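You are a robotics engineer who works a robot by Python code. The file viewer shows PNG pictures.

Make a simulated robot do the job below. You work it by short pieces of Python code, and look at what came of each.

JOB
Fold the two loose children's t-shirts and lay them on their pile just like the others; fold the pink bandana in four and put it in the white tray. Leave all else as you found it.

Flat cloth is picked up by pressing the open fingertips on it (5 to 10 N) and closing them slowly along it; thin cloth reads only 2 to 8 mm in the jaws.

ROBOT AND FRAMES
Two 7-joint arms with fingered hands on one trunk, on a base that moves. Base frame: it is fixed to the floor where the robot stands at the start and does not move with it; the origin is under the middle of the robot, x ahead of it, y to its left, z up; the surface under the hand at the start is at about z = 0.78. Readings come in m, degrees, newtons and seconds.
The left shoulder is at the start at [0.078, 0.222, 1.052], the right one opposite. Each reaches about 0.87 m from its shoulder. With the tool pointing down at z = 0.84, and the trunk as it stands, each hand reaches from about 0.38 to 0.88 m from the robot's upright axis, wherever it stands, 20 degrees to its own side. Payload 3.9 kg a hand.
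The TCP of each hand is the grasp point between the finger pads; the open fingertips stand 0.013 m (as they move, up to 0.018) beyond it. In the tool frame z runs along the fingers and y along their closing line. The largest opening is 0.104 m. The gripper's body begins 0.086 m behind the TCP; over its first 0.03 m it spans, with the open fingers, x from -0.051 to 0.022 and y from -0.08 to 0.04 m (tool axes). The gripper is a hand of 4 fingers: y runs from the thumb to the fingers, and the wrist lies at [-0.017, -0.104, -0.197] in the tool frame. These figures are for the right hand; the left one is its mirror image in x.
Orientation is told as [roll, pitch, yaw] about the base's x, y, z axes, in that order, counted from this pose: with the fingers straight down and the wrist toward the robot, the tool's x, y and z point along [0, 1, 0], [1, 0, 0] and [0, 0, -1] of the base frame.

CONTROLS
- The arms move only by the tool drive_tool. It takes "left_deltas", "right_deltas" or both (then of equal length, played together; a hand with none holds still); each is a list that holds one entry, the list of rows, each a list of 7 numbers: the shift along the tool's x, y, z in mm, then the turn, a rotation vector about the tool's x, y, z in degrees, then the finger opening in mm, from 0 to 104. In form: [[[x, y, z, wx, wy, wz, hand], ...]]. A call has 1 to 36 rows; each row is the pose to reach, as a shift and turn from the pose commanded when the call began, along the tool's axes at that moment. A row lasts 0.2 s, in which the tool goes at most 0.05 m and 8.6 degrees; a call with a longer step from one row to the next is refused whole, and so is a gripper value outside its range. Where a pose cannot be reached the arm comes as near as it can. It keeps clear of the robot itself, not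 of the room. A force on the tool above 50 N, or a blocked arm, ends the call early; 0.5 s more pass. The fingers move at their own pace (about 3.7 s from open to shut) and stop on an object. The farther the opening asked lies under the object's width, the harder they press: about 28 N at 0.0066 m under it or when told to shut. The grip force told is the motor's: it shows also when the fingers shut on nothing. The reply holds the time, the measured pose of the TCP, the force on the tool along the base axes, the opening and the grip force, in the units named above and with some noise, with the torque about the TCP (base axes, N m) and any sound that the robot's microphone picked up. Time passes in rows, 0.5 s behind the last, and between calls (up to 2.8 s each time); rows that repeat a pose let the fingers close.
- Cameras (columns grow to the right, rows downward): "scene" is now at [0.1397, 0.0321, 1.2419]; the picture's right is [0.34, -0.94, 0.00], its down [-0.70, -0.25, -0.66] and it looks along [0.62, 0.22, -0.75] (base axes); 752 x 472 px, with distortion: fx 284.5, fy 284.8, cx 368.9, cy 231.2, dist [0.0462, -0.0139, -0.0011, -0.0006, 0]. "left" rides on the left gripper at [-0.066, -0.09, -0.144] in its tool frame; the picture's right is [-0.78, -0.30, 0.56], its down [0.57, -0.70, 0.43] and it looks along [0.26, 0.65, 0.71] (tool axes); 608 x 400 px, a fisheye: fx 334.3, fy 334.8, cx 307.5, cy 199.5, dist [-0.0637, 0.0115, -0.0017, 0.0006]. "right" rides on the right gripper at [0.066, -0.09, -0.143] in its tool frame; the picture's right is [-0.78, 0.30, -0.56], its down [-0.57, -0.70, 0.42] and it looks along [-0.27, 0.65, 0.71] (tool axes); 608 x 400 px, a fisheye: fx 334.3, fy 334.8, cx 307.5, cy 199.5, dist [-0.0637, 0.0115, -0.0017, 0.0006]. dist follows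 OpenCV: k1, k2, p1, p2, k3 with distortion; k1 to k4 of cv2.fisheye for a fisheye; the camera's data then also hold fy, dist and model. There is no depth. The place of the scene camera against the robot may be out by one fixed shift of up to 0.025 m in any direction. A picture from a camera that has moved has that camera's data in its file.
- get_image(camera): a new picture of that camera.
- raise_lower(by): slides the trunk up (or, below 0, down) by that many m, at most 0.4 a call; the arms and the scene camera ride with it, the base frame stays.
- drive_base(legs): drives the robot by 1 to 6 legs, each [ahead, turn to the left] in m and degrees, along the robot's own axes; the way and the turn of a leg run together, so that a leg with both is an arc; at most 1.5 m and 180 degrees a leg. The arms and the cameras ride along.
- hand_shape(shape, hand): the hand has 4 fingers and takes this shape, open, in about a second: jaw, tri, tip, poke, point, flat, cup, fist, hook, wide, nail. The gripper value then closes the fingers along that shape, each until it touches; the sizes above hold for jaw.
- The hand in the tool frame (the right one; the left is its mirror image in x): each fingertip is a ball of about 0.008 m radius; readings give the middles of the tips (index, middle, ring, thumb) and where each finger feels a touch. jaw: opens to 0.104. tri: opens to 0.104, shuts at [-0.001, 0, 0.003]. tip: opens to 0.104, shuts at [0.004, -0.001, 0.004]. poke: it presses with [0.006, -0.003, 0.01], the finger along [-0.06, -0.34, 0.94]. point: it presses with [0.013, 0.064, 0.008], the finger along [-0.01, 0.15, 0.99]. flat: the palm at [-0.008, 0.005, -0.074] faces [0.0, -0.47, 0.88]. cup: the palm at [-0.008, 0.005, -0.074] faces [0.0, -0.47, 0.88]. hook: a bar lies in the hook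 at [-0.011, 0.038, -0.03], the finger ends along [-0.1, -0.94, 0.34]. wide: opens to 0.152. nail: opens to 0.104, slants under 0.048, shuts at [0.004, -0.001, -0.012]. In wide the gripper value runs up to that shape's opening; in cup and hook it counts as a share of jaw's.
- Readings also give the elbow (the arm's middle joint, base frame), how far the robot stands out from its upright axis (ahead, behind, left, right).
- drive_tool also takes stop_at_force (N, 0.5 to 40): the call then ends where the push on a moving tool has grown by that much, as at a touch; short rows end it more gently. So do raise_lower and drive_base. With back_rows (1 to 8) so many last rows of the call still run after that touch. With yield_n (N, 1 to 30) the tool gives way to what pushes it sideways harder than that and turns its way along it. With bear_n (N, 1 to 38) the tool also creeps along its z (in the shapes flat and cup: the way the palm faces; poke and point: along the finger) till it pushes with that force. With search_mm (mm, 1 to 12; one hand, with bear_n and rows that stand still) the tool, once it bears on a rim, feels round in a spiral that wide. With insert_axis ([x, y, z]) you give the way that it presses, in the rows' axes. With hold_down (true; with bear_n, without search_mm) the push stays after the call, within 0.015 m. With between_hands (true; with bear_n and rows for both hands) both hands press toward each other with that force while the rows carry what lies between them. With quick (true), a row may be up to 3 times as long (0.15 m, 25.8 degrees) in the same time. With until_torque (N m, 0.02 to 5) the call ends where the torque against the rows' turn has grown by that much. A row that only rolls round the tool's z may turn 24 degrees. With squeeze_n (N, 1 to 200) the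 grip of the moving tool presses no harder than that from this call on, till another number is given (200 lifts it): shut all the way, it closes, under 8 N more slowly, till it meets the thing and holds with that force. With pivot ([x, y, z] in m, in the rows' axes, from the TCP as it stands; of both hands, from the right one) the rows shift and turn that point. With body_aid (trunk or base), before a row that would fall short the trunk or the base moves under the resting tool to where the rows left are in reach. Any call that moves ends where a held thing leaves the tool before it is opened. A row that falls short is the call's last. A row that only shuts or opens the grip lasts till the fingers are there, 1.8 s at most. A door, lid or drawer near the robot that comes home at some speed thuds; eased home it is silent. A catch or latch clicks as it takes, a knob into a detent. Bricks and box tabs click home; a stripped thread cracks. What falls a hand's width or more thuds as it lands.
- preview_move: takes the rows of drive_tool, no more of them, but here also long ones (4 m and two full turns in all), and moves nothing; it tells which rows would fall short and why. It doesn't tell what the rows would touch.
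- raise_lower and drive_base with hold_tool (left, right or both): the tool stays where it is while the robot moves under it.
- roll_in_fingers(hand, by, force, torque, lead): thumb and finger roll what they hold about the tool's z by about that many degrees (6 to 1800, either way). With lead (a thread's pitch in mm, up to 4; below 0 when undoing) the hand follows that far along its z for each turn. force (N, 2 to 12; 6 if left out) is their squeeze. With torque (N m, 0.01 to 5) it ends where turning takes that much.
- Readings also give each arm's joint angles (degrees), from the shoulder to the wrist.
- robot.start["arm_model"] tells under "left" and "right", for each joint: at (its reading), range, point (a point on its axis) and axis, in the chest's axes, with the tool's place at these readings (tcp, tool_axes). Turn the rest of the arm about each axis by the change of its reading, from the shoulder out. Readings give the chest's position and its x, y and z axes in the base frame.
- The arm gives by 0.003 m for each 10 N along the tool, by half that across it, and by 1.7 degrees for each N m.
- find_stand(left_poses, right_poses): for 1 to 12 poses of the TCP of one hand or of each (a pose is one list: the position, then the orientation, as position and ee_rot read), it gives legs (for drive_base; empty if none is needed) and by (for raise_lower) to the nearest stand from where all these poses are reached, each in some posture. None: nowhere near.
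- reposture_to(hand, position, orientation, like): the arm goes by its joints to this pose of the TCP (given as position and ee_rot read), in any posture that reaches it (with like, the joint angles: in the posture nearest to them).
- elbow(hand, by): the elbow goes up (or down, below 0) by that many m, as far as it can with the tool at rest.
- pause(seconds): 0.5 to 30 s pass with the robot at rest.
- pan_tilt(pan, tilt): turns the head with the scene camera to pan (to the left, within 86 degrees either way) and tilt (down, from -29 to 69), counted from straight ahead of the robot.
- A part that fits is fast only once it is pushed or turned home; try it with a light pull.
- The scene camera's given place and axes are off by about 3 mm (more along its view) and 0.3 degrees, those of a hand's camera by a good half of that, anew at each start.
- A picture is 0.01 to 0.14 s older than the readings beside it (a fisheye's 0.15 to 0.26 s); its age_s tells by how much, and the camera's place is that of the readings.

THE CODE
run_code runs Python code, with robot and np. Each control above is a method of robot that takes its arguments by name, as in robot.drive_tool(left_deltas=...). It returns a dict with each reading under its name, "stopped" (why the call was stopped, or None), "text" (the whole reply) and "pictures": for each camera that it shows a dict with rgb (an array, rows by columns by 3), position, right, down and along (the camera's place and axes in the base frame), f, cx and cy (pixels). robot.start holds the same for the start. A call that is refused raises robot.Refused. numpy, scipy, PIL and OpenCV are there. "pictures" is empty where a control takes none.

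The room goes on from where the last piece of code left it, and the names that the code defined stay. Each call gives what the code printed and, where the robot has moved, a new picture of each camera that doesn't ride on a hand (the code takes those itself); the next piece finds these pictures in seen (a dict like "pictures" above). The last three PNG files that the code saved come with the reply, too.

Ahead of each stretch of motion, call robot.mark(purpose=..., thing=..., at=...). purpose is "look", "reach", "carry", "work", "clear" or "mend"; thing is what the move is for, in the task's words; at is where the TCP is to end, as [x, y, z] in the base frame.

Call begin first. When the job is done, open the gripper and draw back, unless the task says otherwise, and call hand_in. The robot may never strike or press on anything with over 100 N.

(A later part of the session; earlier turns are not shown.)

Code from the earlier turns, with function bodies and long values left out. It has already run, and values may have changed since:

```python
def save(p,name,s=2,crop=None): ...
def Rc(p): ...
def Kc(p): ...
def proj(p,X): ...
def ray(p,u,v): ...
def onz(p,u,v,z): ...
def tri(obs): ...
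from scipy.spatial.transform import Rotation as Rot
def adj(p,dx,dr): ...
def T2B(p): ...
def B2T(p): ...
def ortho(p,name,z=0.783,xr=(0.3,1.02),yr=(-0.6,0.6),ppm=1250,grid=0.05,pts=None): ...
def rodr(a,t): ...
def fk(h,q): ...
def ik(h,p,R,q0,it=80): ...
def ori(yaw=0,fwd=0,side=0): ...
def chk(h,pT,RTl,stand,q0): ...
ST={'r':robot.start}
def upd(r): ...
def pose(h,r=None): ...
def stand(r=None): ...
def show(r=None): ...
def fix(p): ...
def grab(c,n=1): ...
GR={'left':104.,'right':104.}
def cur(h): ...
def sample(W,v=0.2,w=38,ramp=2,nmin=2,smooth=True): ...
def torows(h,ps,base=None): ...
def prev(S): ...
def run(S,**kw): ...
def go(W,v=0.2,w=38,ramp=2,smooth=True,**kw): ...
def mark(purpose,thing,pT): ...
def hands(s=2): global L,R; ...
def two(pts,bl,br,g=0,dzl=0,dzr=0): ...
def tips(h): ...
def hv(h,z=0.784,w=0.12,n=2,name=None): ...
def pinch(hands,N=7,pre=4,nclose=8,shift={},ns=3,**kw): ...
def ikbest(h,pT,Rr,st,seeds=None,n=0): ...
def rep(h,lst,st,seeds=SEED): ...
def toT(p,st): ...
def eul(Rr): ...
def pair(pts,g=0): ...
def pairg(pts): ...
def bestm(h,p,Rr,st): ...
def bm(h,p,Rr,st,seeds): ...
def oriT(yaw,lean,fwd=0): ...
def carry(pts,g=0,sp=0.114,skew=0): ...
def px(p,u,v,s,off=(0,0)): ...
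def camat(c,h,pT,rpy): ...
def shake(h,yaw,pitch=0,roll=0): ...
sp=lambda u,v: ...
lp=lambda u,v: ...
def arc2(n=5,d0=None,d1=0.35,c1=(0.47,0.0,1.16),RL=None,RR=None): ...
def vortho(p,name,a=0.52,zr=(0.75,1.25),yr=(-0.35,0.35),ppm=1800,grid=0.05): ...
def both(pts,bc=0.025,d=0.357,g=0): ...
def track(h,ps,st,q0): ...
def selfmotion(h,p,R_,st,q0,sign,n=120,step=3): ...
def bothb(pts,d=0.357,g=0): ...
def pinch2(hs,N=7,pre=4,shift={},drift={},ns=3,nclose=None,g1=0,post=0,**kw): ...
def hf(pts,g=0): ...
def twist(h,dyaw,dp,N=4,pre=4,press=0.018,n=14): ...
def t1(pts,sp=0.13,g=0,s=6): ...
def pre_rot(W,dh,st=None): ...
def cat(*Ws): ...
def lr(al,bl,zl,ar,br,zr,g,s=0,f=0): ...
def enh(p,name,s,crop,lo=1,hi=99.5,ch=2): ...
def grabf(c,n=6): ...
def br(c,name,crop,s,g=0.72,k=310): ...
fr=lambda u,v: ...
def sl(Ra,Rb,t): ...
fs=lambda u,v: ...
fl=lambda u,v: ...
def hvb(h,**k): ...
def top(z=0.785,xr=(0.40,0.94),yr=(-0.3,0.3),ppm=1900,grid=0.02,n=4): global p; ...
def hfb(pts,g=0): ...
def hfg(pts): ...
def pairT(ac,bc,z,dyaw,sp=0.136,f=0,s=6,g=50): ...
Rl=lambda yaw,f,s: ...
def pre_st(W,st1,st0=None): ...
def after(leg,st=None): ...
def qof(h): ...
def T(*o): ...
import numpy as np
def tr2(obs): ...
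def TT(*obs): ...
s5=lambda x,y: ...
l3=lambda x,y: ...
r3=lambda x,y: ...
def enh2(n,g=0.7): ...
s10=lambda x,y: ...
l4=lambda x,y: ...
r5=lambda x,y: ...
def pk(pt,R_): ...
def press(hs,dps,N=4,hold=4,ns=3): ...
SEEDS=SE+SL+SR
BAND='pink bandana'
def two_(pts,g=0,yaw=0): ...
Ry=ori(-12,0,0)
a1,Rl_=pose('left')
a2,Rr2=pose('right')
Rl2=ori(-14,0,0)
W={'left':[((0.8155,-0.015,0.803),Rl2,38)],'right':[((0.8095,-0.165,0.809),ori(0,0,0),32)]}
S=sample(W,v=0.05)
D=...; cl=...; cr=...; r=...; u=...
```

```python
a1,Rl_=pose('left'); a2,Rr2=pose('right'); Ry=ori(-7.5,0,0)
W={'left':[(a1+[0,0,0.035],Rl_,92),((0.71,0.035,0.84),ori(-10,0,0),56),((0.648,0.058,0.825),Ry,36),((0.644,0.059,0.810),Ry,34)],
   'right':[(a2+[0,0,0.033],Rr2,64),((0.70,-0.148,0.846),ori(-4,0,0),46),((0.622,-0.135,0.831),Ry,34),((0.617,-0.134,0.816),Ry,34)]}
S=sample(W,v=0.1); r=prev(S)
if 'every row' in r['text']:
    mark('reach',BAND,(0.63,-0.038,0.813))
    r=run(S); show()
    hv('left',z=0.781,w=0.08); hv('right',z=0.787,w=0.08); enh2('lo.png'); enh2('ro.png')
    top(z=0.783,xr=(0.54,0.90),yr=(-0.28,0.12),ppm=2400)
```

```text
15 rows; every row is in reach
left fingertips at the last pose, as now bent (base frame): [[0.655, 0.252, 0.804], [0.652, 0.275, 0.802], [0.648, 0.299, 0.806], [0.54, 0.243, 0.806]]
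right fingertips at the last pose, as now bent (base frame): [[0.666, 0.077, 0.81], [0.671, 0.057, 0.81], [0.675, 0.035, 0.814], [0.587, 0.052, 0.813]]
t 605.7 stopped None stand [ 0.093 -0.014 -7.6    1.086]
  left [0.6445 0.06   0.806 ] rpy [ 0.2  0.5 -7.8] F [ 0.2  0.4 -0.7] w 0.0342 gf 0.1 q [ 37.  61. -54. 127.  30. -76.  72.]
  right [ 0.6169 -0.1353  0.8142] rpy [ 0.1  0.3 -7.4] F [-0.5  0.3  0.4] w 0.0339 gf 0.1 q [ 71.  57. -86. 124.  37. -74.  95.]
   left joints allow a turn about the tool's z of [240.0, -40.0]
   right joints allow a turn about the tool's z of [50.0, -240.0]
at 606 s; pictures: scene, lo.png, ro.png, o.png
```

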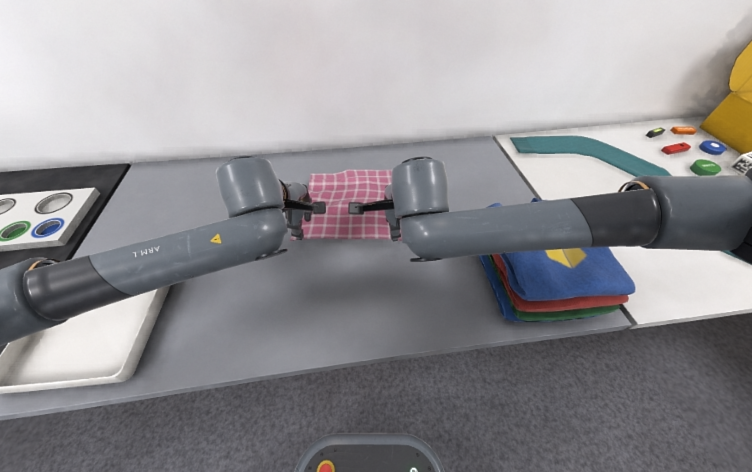

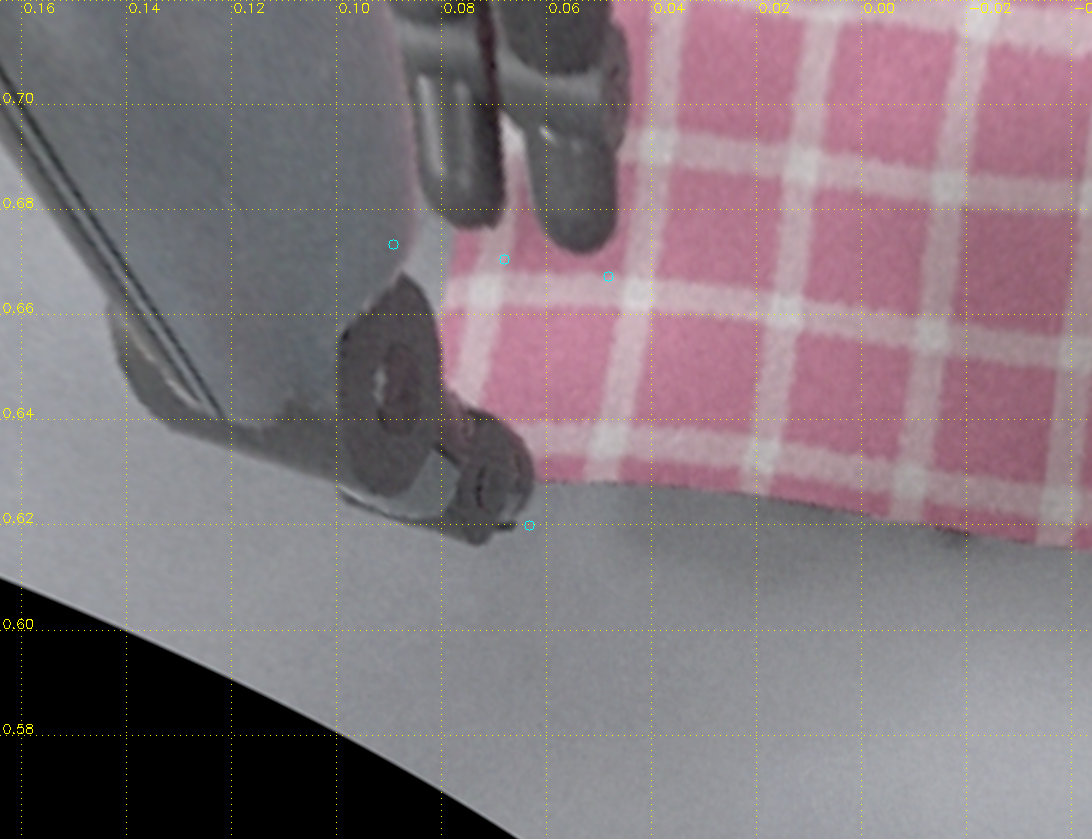

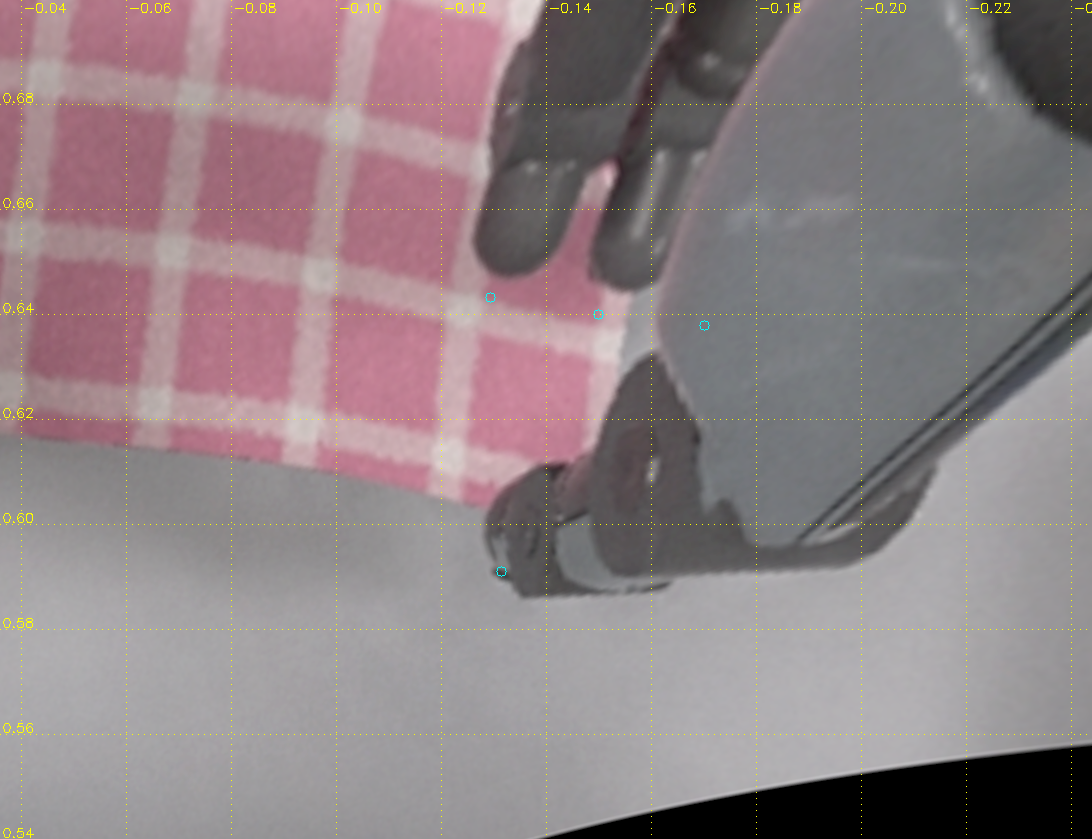

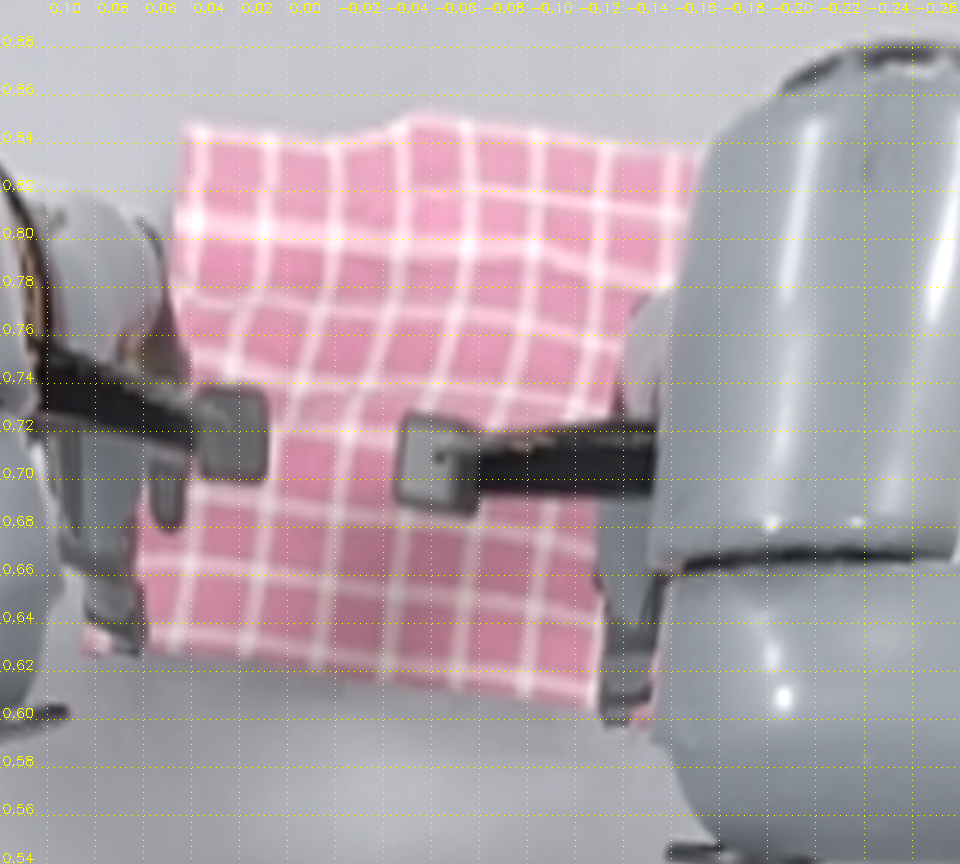

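```python
u=np.array([0.991,-0.131,0])
r=pinch2(['left','right'],N=8,shift={'left':(0.001,-0.001,-0.012),'right':(0.003,0.005,-0.013)},drift={h:0.010*u for h in ('left','right')},pre=5,post=2,nclose=6)
show(); print(np.round(tips('left'),4),np.round(tips('right'),4)); hands(1.5)
```

```text
t 608.8 stopped None stand [ 0.09  -0.014 -7.6    1.087]
  left [0.6533 0.0558 0.7915] rpy [ 0.   0.3 -7.5] F [-2.7  0.3  8.8] w 0.0 gf 26.0 q [ 37.  59. -56. 123.  28. -75.  71.]
  right [ 0.6293 -0.1301  0.7968] rpy [ 0.3  0.  -7.4] F [0.6 1.6 8.9] w 0.0 gf 15.3 q [ 70.  54. -86. 120.  35. -72.  94.]
   left_mean force [-2.7, -0.95, 10.35]
   left_touch [None, None, None, [-0.0021, -0.0093, 0.0113]]
   right_mean force [-1.34, 0.85, 9.65]
   left joints allow a turn about the tool's z of [230.0, -40.0]
   right joints allow a turn about the tool's z of [50.0, -60.0]
[[0.6569 0.0484 0.7876]
 [0.6583 0.0666 0.7872]
 [0.6588 0.0847 0.7915]
 [0.647  0.0573 0.7869]] [[ 0.6364 -0.1237  0.7922]
 [ 0.6283 -0.1408  0.7915]
 [ 0.6271 -0.1585  0.7969]
 [ 0.6244 -0.129   0.7933]]
at 609 s; pictures: scene, l.png, r.png
```

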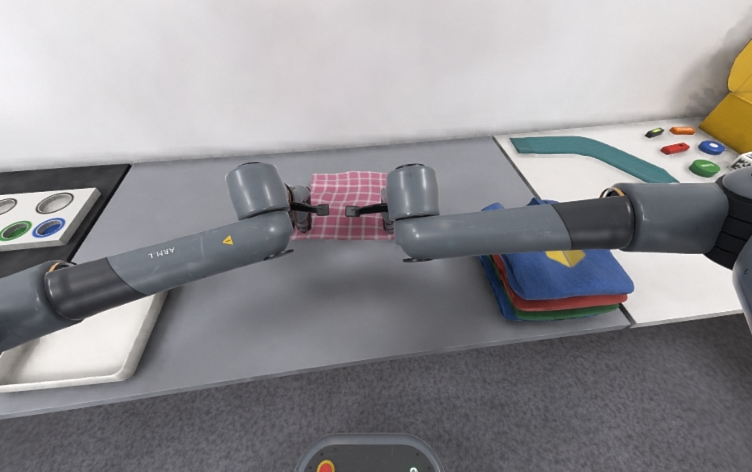

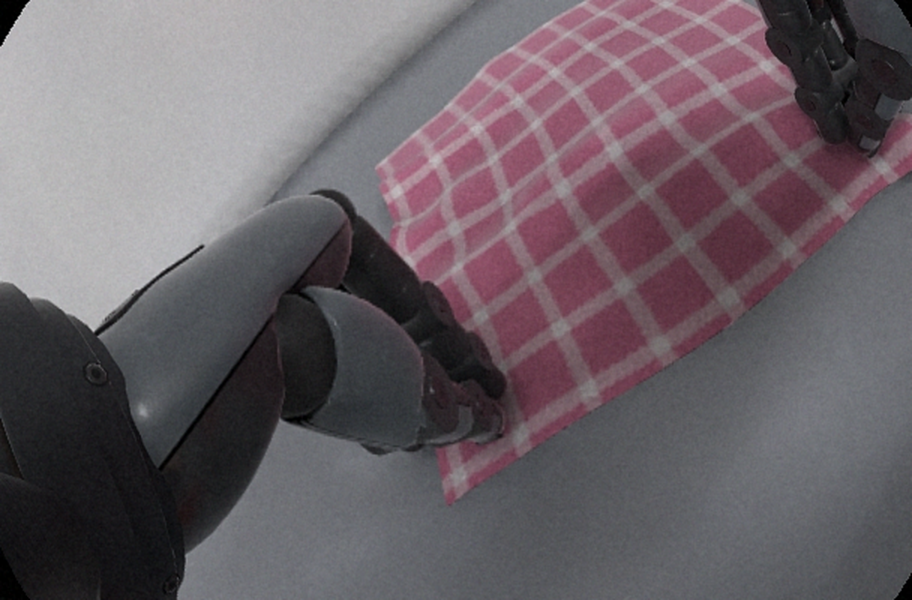

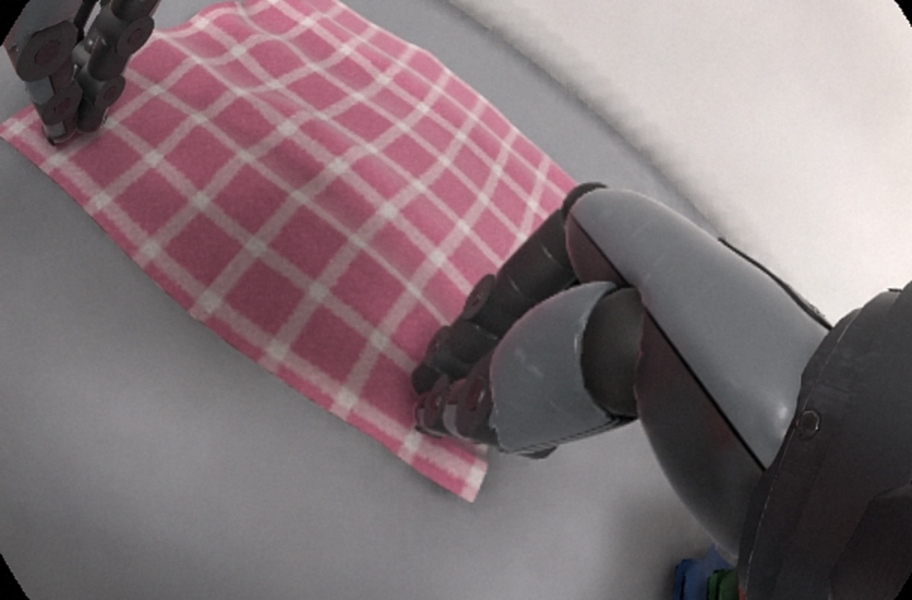

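```python
def oriL(yaw,f,s=0): return Rot.from_euler('z',yaw,degrees=True).as_matrix()@ori(0,f,s)
a1,Rl_=pose('left'); a2,Rr2=pose('right'); Ry=oriL(-7.5,4)
W={'left':[(a1+[0,0,0.018],Rl_,0),((0.645,0.058,0.808),Ry,36)],
   'right':[(a2+[0,0,0.018],Rr2,0),((0.620,-0.130,0.814),Ry,36)]}
S=sample(W,v=0.05)
mark('mend',BAND,(0.632,-0.036,0.811))
r=run(S); show()
hv('left',z=0.781,w=0.06); hv('right',z=0.787,w=0.06); enh2('lo.png'); enh2('ro.png')
print(np.round(tips('left'),4),np.round(tips('right'),4))
```

```text
t 611.7 stopped None stand [ 0.093 -0.014 -7.6    1.086]
  left [0.6464 0.0594 0.8018] rpy [ 0.2 -4.  -7.4] F [ 0.2  0.4 -0.7] w 0.0342 gf 0.1 q [ 34.  61. -55. 128.  22. -75.  74.]
  right [ 0.6205 -0.1309  0.8087] rpy [-0.3 -3.4 -7.4] F [-0.4  0.3  0.2] w 0.0307 gf 0.0 q [ 69.  55. -87. 124.  30. -75.  97.]
   left joints allow a turn about the tool's z of [240.0, -40.0]
   right joints allow a turn about the tool's z of [50.0, -60.0]
[[0.6716 0.0475 0.7994]
 [0.6744 0.0669 0.8003]
 [0.6758 0.0879 0.804 ]
 [0.6205 0.0629 0.7972]] [[ 0.6473 -0.1249  0.8069]
 [ 0.6443 -0.1446  0.8066]
 [ 0.6413 -0.1658  0.8108]
 [ 0.5947 -0.1274  0.8044]]
at 612 s; pictures: scene, lo.png, ro.png
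```

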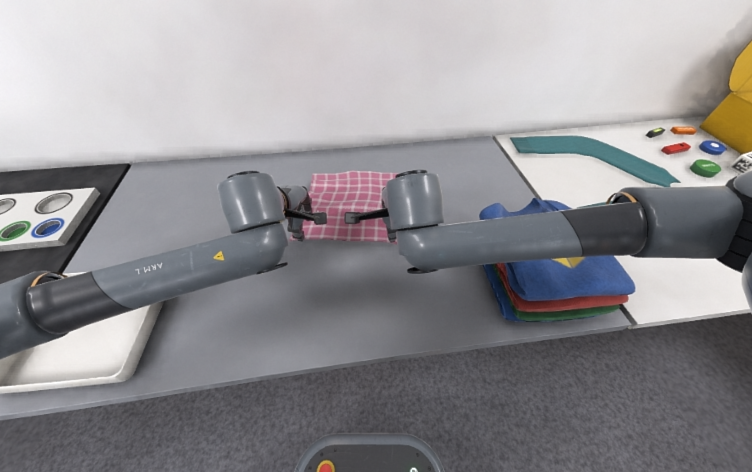

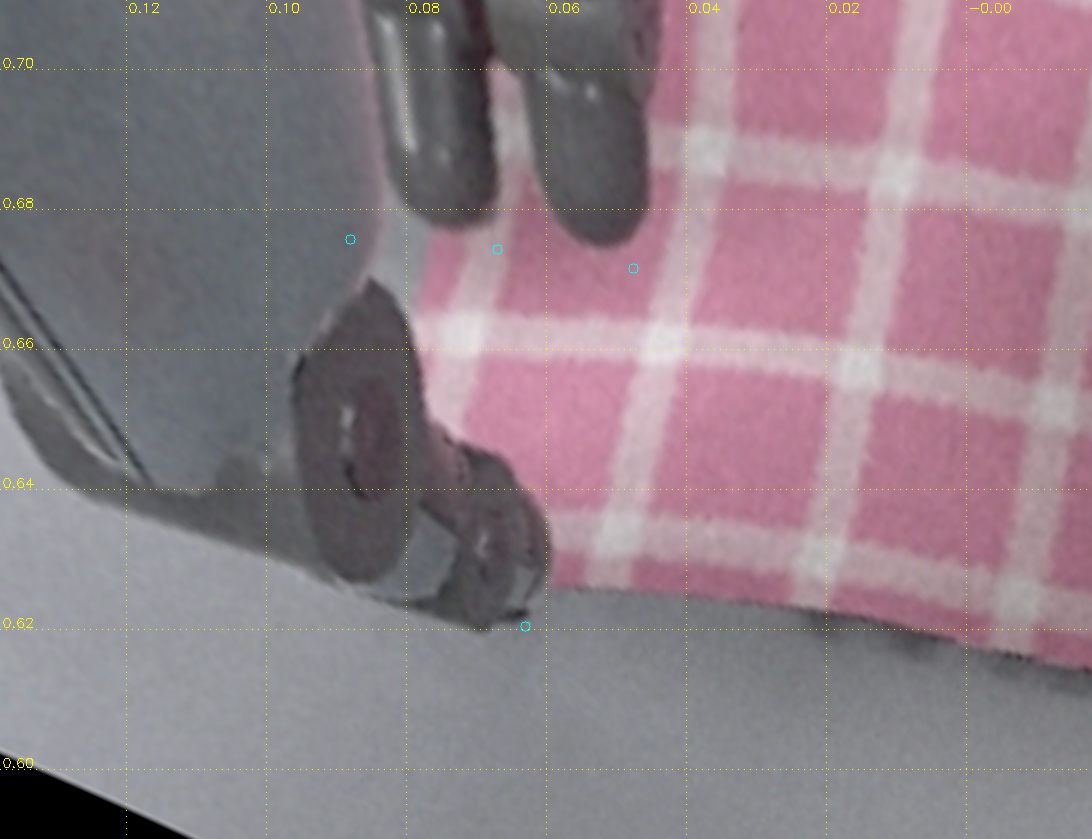

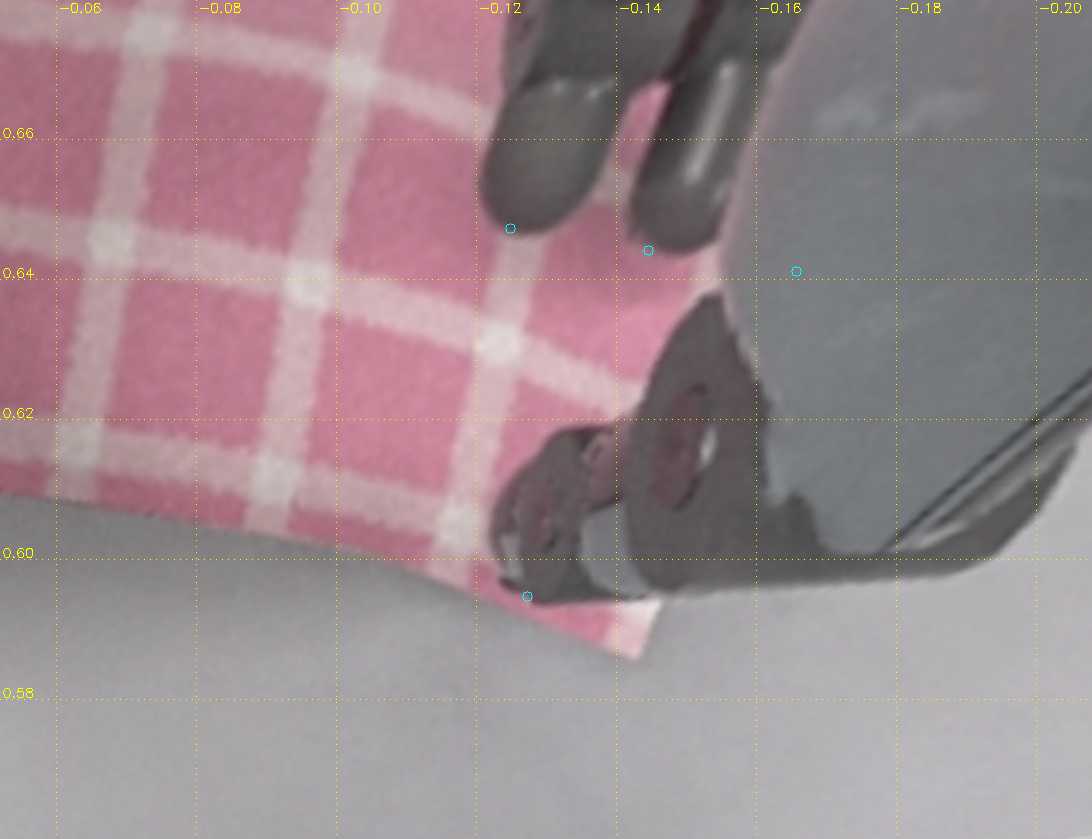

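```python
def pinch3(spec,N=8,pre=5,n=8,post=2,gl=13):
    "spec: {hand:(p_start,Rfun(t),drift,g0)}"
    D={}
    for h,(p1,Rf,dr,g0) in spec.items():
        p0,R_=pose(h); p1=np.array(p1,float); dr=np.array(dr,float)
        ps=[(p0+(p1-p0)*min(1,(i+1)/3),sl(R_,Rf(0),min(1,(i+1)/3)),g0) for i in range(pre)]
        gs=list(np.linspace(g0,gl,n+1)[1:])+[0,0]+[0]*post
        ts=[(g0-g)/g0 for g in gs[:n]]+[(g0-gl/2)/g0,1]+[1]*post
        ps+=[(p1+dr*t,Rf(t),g) for g,t in zip(gs,ts)]
        D[h+'_deltas']=[torows(h,ps)]; GR[h]=0.
    return upd(robot.drive_tool(**D,bear_n=N))
Rf=lambda t: oriL(-7.5,4.5+4.5*t**1.5)
r=pinch3({'left':((0.644,0.058,0.7925),Rf,0.010*u,36),'right':((0.611,-0.128,0.7985),Rf,0.010*u,36)},N=8,n=7)
show(); print(np.round(tips('left'),4),np.round(tips('right'),4)); hands(1.5)
```

```text
t 615.0 stopped stopped in row 14 (left hand): the held thing left the tool; the commanded pose is now the measured one stand [ 0.092 -0.014 -7.6    1.086]
  left [0.6527 0.0563 0.7897] rpy [ 0.  -7.7 -7.8] F [1.2 0.6 5.7] w 0.0003 gf 0.0 q [ 32.  60. -56. 126.  15. -71.  75.]
  right [ 0.619  -0.1281  0.7934] rpy [ 0.3 -7.8 -7.3] F [0.2 0.4 3.1] w 0.0061 gf 27.8 q [ 66.  54. -89. 124.  21. -75. 100.]
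   left_touch [None, None, None, [-0.004, -0.0045, 0.0109]]
   left joints allow a turn about the tool's z of [240.0, -30.0]
   right joints allow a turn about the tool's z of [50.0, -70.0]
   stopped in row 14 (left hand) the held thing left the tool; the commanded pose is now the measured one
[[0.6642 0.0465 0.7878]
 [0.6643 0.0653 0.788 ]
 [0.6642 0.0843 0.7908]
 [0.652  0.0557 0.7888]] [[ 0.6295 -0.1218  0.7918]
 [ 0.628  -0.1393  0.7923]
 [ 0.622  -0.1589  0.7947]
 [ 0.6222 -0.1287  0.7972]]
at 615 s; pictures: scene, l.png, r.png
```

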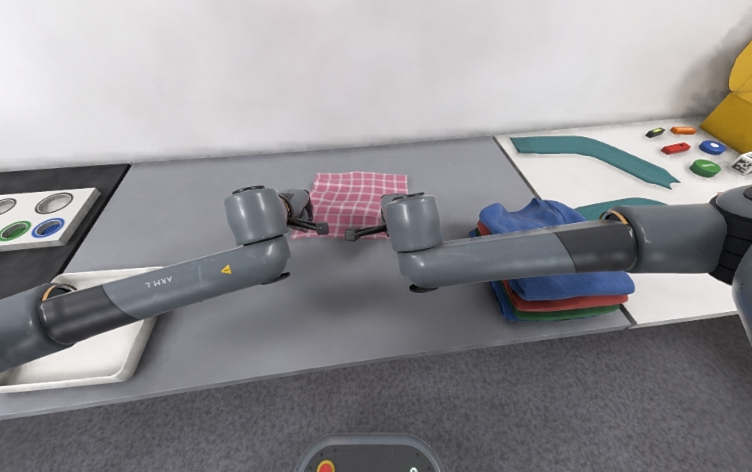

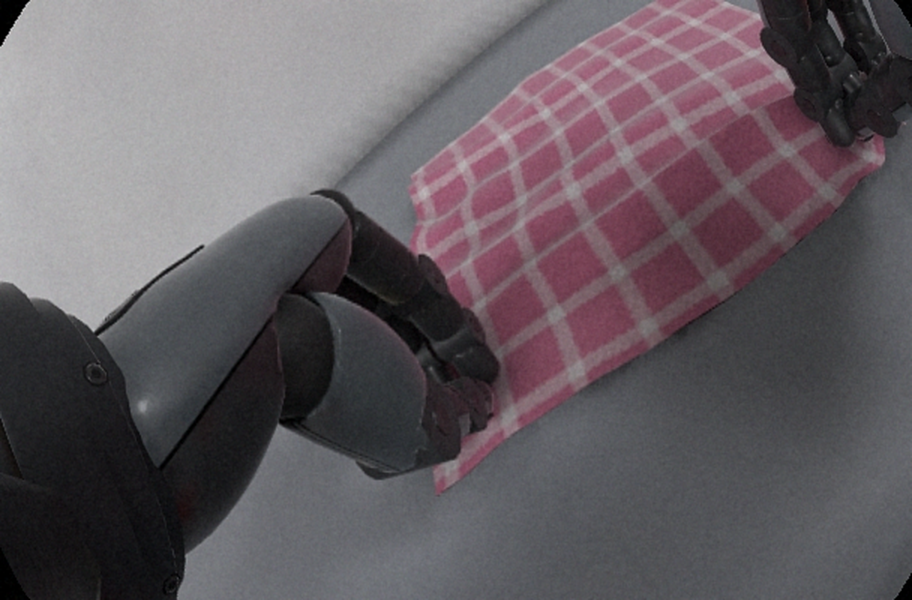

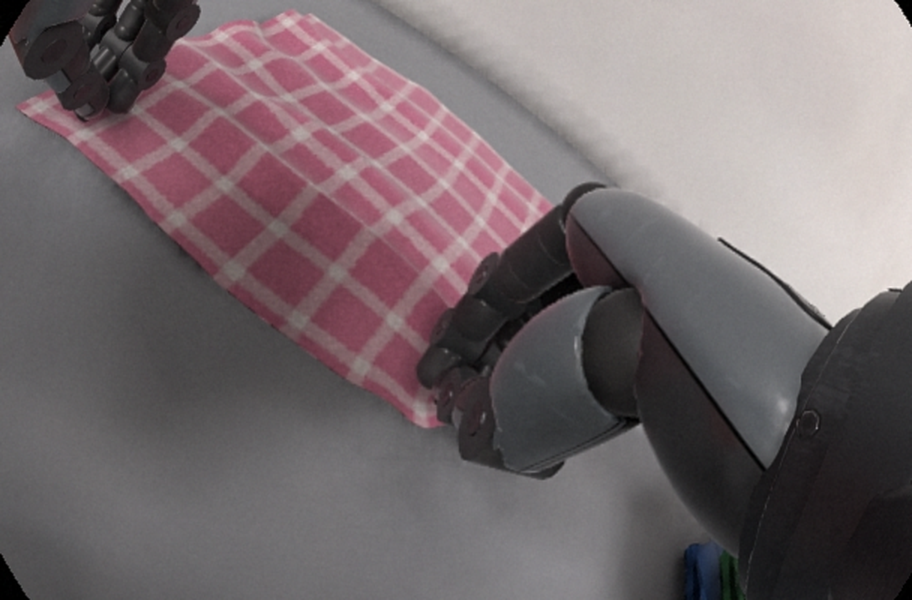

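```python
cl=grab('left',3); cr=grab('right',3)
ortho(cl,'lo.png',z=0.781,xr=(0.57,0.75),yr=(-0.18,0.11),ppm=3600,grid=0.02,pts=tips('left')); enh2('lo.png')
br(cl,'l.png',(500,30,608,140),8); br(cr,'r.png',(230,200,370,330),7)
```

```text
at 615 s; pictures: lo.png, l.png, r.png
```

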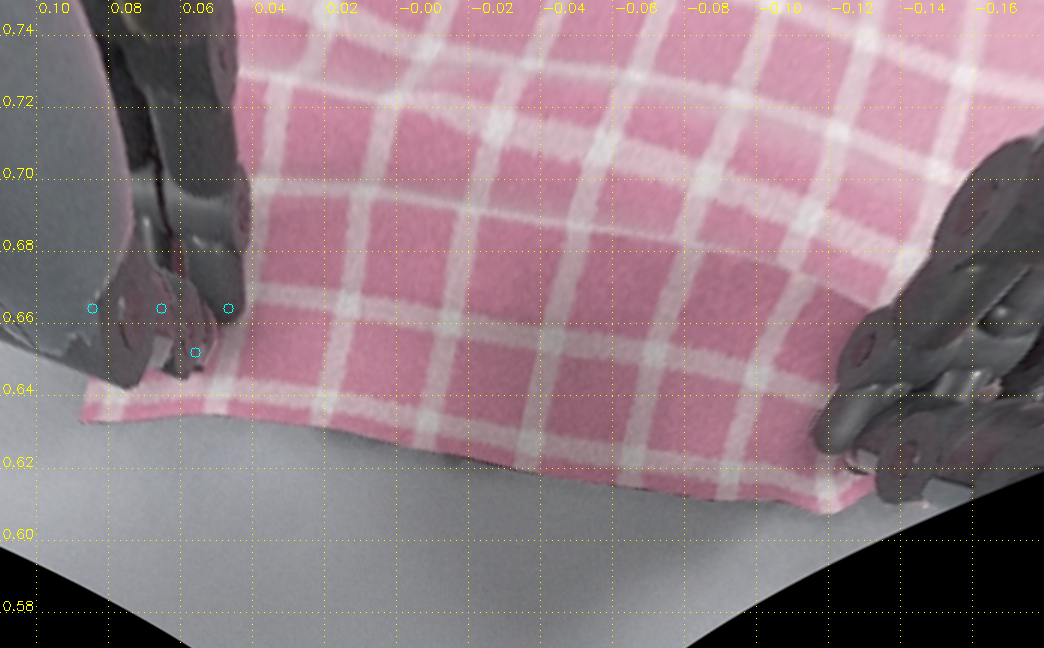

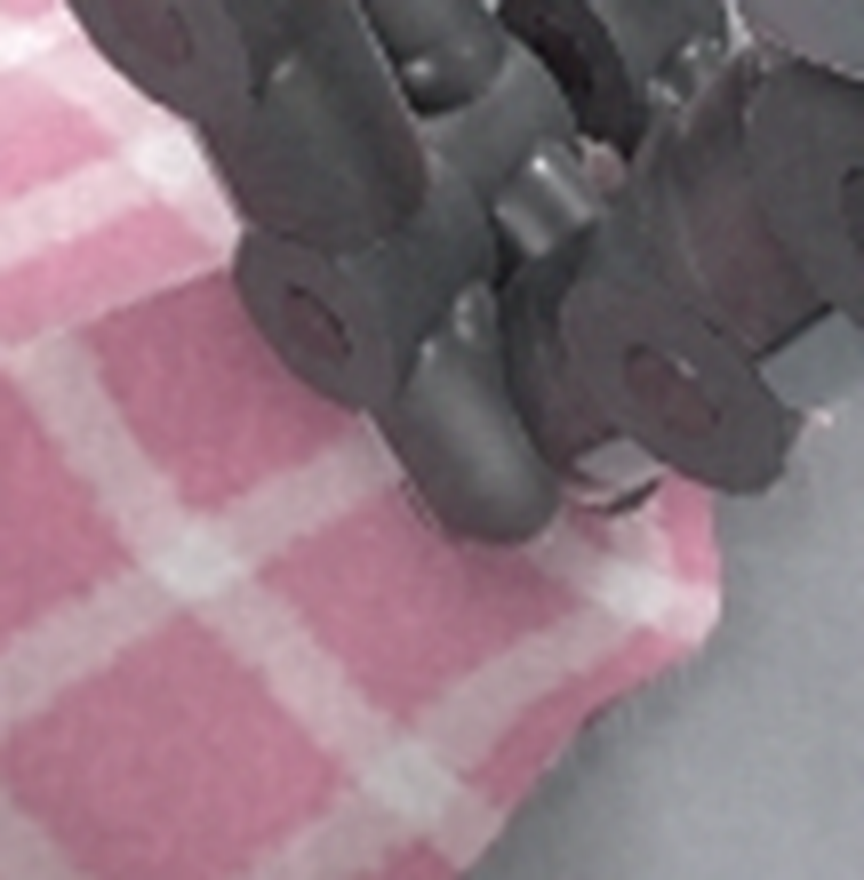

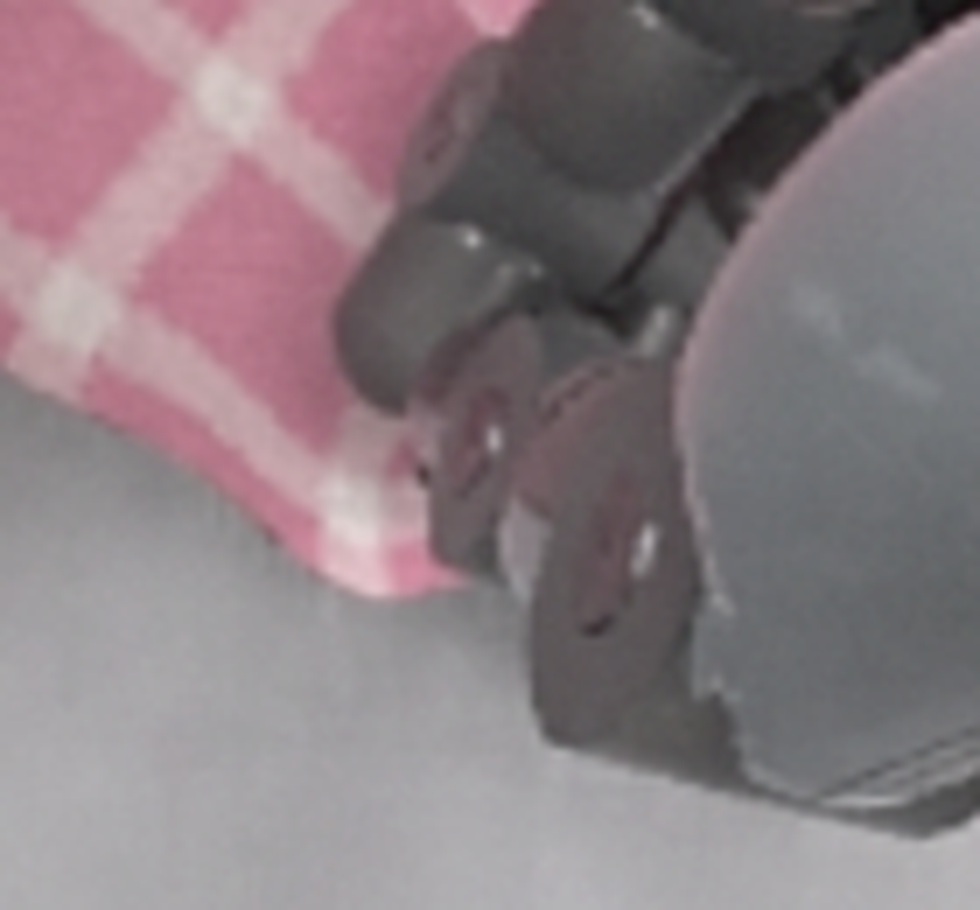

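```python
for sa,z_s in ((-0.10,1.087),(-0.14,1.087),(-0.14,1.15),(-0.18,1.087)):
  st=(sa,0.0,0,z_s); print(st); bc=0.02
  for nm,(a_,z_,f_) in {'appr':(0.335,0.766,45),'grip':(0.347,0.785,42),'mid':(0.45,0.89,12),'end':(0.555,0.80,-18),'stroke':(0.60,0.80,-5),'slide':(0.425,0.795,1)}.items():
    print('  ',nm,bm('left',np.array((a_,bc+0.097,z_)),ori(0,f_,0),st,SEEDS),bm('right',np.array((a_,bc-0.097,z_)),ori(0,f_,0),st,SEEDS))
```

```text
(-0.1, 0.0, 0, 1.087)
   appr (24, [-41, 6, -26, 120, -101, -14, 94]) (26, [-35, 10, -36, 118, -94, -26, 89])
   grip (20, [-42, -3, -31, 124, -70, -15, 54]) (23, [-33, 7, -38, 121, -78, -28, 68])
   mid (17, [20, 19, -28, 127, -2, -93, 38]) (20, [22, 14, -33, 123, -7, -95, 40])
   end (55, [84, 49, -92, 87, 78, -60, 61]) (54, [85, 43, -93, 84, 78, -61, 64])
   stroke (57, [79, 48, -90, 86, 59, -54, 68]) (57, [80, 43, -90, 83, 59, -56, 71])
   slide (22, [13, 20, -31, 122, 1, -91, 40]) (23, [22, 28, -42, 121, 6, -91, 54])
(-0.14, 0.0, 0, 1.087)
   appr (28, [-29, 11, -29, 116, -82, -23, 82]) (30, [-23, 14, -38, 114, -81, -33, 83])
   grip (24, [-23, 15, -34, 120, -64, -33, 67]) (27, [-25, 4, -36, 117, -70, -30, 62])
   mid (25, [25, 19, -26, 119, 0, -90, 37]) (25, [36, 33, -41, 119, 10, -89, 57])
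   end (55, [85, 41, -92, 73, 82, -59, 53]) (55, [86, 36, -92, 70, 82, -60, 56])
   stroke (59, [74, 40, -80, 72, 59, -56, 58]) (57, [76, 34, -80, 68, 58, -58, 60])
   slide (28, [23, 31, -36, 116, 12, -86, 49]) (29, [33, 36, -48, 115, 16, -86, 62])
(-0.14, 0.0, 0, 1.15)
   appr (39, [-24, 20, -31, 105, -95, -28, 106]) (41, [-18, 20, -40, 103, -90, -37, 102])
   grip (35, [-25, 13, -30, 109, -82, -25, 87]) (37, [-18, 16, -38, 107, -80, -35, 88])
   mid (28, [19, 23, -31, 116, -2, -80, 43]) (32, [22, 18, -35, 112, -6, -82, 44])
   end (54, [72, 36, -81, 67, 70, -61, 51]) (53, [73, 30, -81, 63, 69, -62, 53])
   stroke (58, [70, 35, -83, 65, 56, -50, 59]) (53, [76, 30, -92, 62, 61, -48, 64])
   slide (35, [15, 22, -34, 109, 2, -78, 43]) (36, [24, 28, -45, 107, 6, -79, 56])
(-0.18, 0.0, 0, 1.087)
   appr (32, [-20, 13, -30, 112, -73, -27, 78]) (35, [-14, 15, -37, 109, -74, -36, 81])
   grip (29, [-16, 14, -32, 115, -58, -34, 63]) (31, [-12, 12, -37, 113, -62, -39, 66])
   mid (31, [36, 37, -37, 113, 15, -83, 53]) (32, [47, 42, -50, 112, 20, -82, 66])
   end (52, [85, 31, -91, 54, 88, -60, 42]) (47, [86, 25, -91, 49, 88, -61, 44])
   stroke (52, [82, 31, -91, 54, 74, -49, 50]) (47, [86, 25, -96, 49, 78, -48, 52])
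   slide (35, [34, 40, -44, 109, 21, -80, 57]) (36, [48, 45, -60, 108, 27, -76, 71])
at 615 s; pictures: none, as the robot has not moved
```

```python
show()
```

```text
t 615.0 stopped stopped in row 14 (left hand): the held thing left the tool; the commanded pose is now the measured one stand [ 0.092 -0.014 -7.6    1.086]
  left [0.6527 0.0563 0.7897] rpy [ 0.  -7.7 -7.8] F [1.2 0.6 5.7] w 0.0003 gf 0.0 q [ 32.  60. -56. 126.  15. -71.  75.]
  right [ 0.619  -0.1281  0.7934] rpy [ 0.3 -7.8 -7.3] F [0.2 0.4 3.1] w 0.0061 gf 27.8 q [ 66.  54. -89. 124.  21. -75. 100.]
   left_touch [None, None, None, [-0.004, -0.0045, 0.0109]]
   left joints allow a turn about the tool's z of [240.0, -30.0]
   right joints allow a turn about the tool's z of [50.0, -70.0]
   stopped in row 14 (left hand) the held thing left the tool; the commanded pose is now the measured one
at 615 s; pictures: none, as the robot has not moved
```

```python
c=grab('scene',4); save(c,'scene.png',2)
hands()
```

```text
at 615 s; pictures: scene.png, l.png, r.png
```

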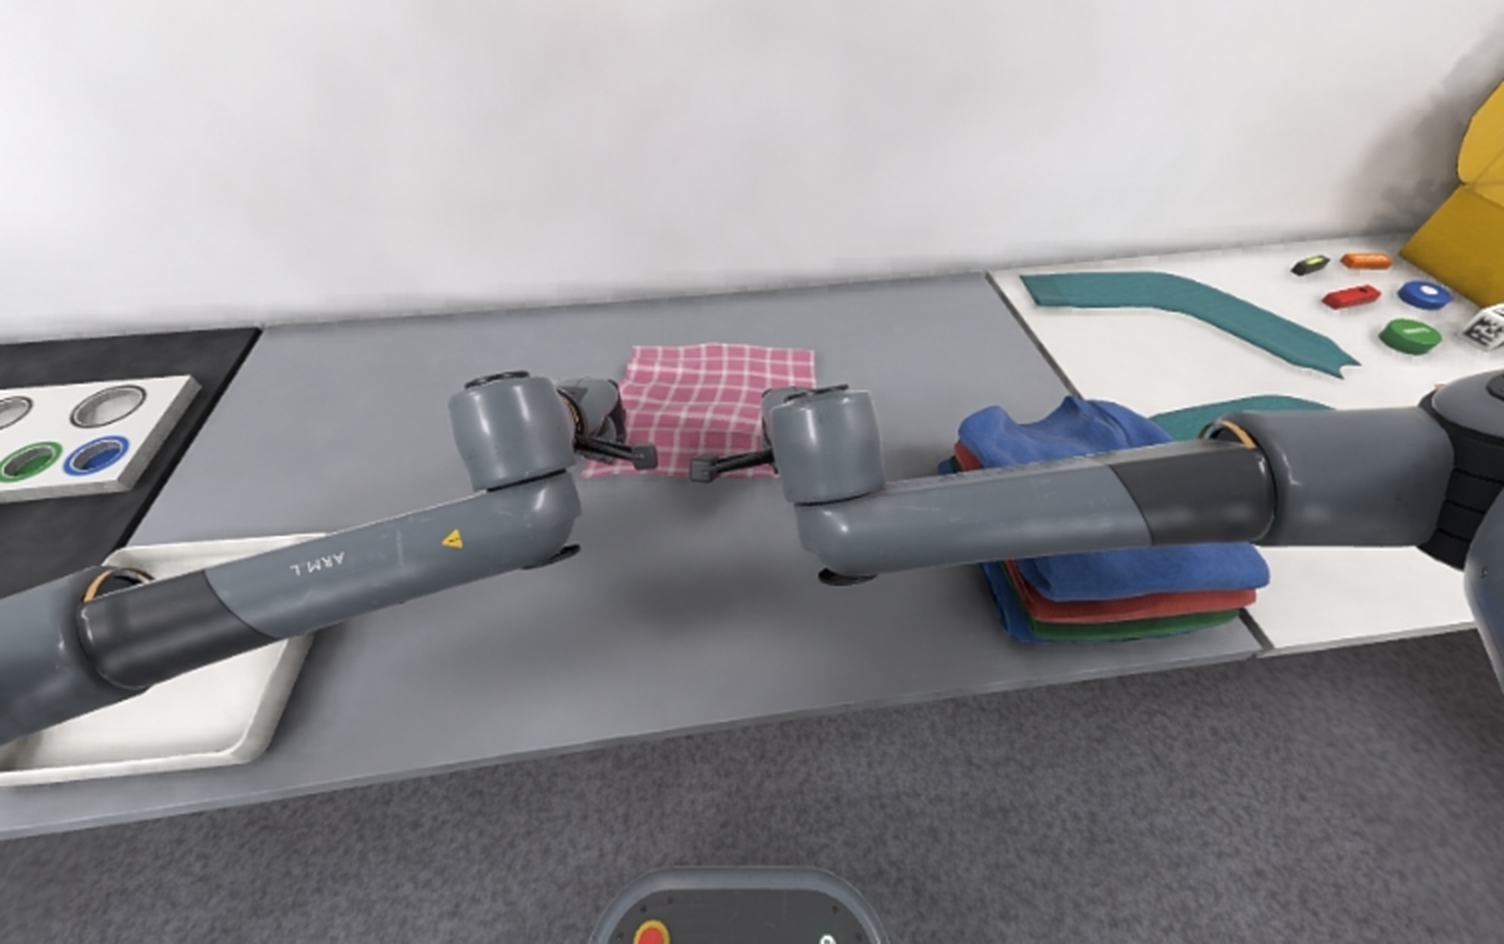

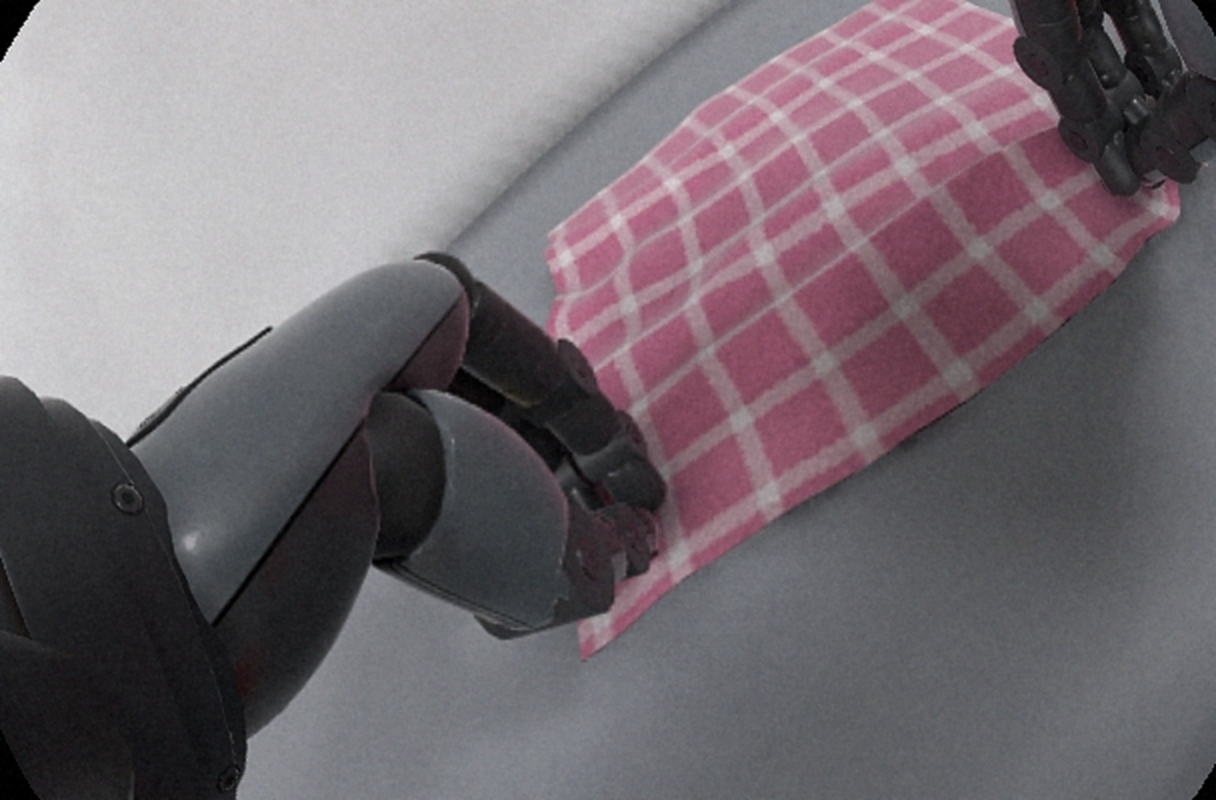

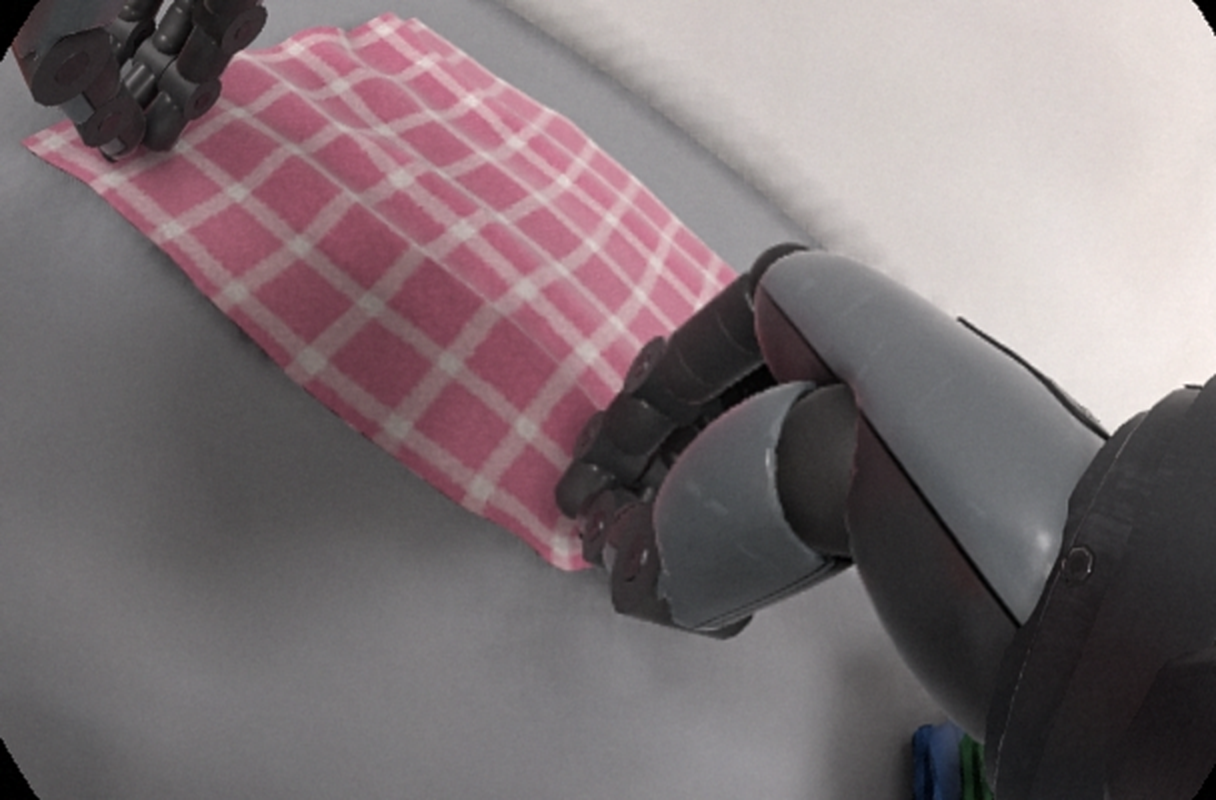

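```python
L=grab('left',4); R=grab('right',4)
br(L,'l.png',(490,30,608,140),8); br(R,'r.png',(240,210,360,320),8)
top(z=0.781,xr=(0.34,0.96),yr=(-0.55,0.55),ppm=1300,grid=0.05)
print(tips('left'),tips('right'))
print({k:v for k,v in ST['r'].items() if 'touch' in k or 'stands' in k or 'out' in k})
```

```text
[array([0.6642, 0.0465, 0.7878]), array([0.6643, 0.0653, 0.788 ]), array([0.6642, 0.0843, 0.7908]), array([0.652 , 0.0557, 0.7888])] [array([ 0.6295, -0.1218,  0.7918]), array([ 0.628 , -0.1393,  0.7923]), array([ 0.622 , -0.1589,  0.7947]), array([ 0.6222, -0.1287,  0.7972])]
{'left_touch': [None, None, None, [-0.004, -0.0045, 0.0109]], "left joints allow a turn about the tool's z of": [240.0, -30.0], "right joints allow a turn about the tool's z of": [50.0, -70.0], 'stands out': [0.59, 0.24, 0.52, 0.46]}
at 615 s; pictures: l.png, r.png, o.png
```

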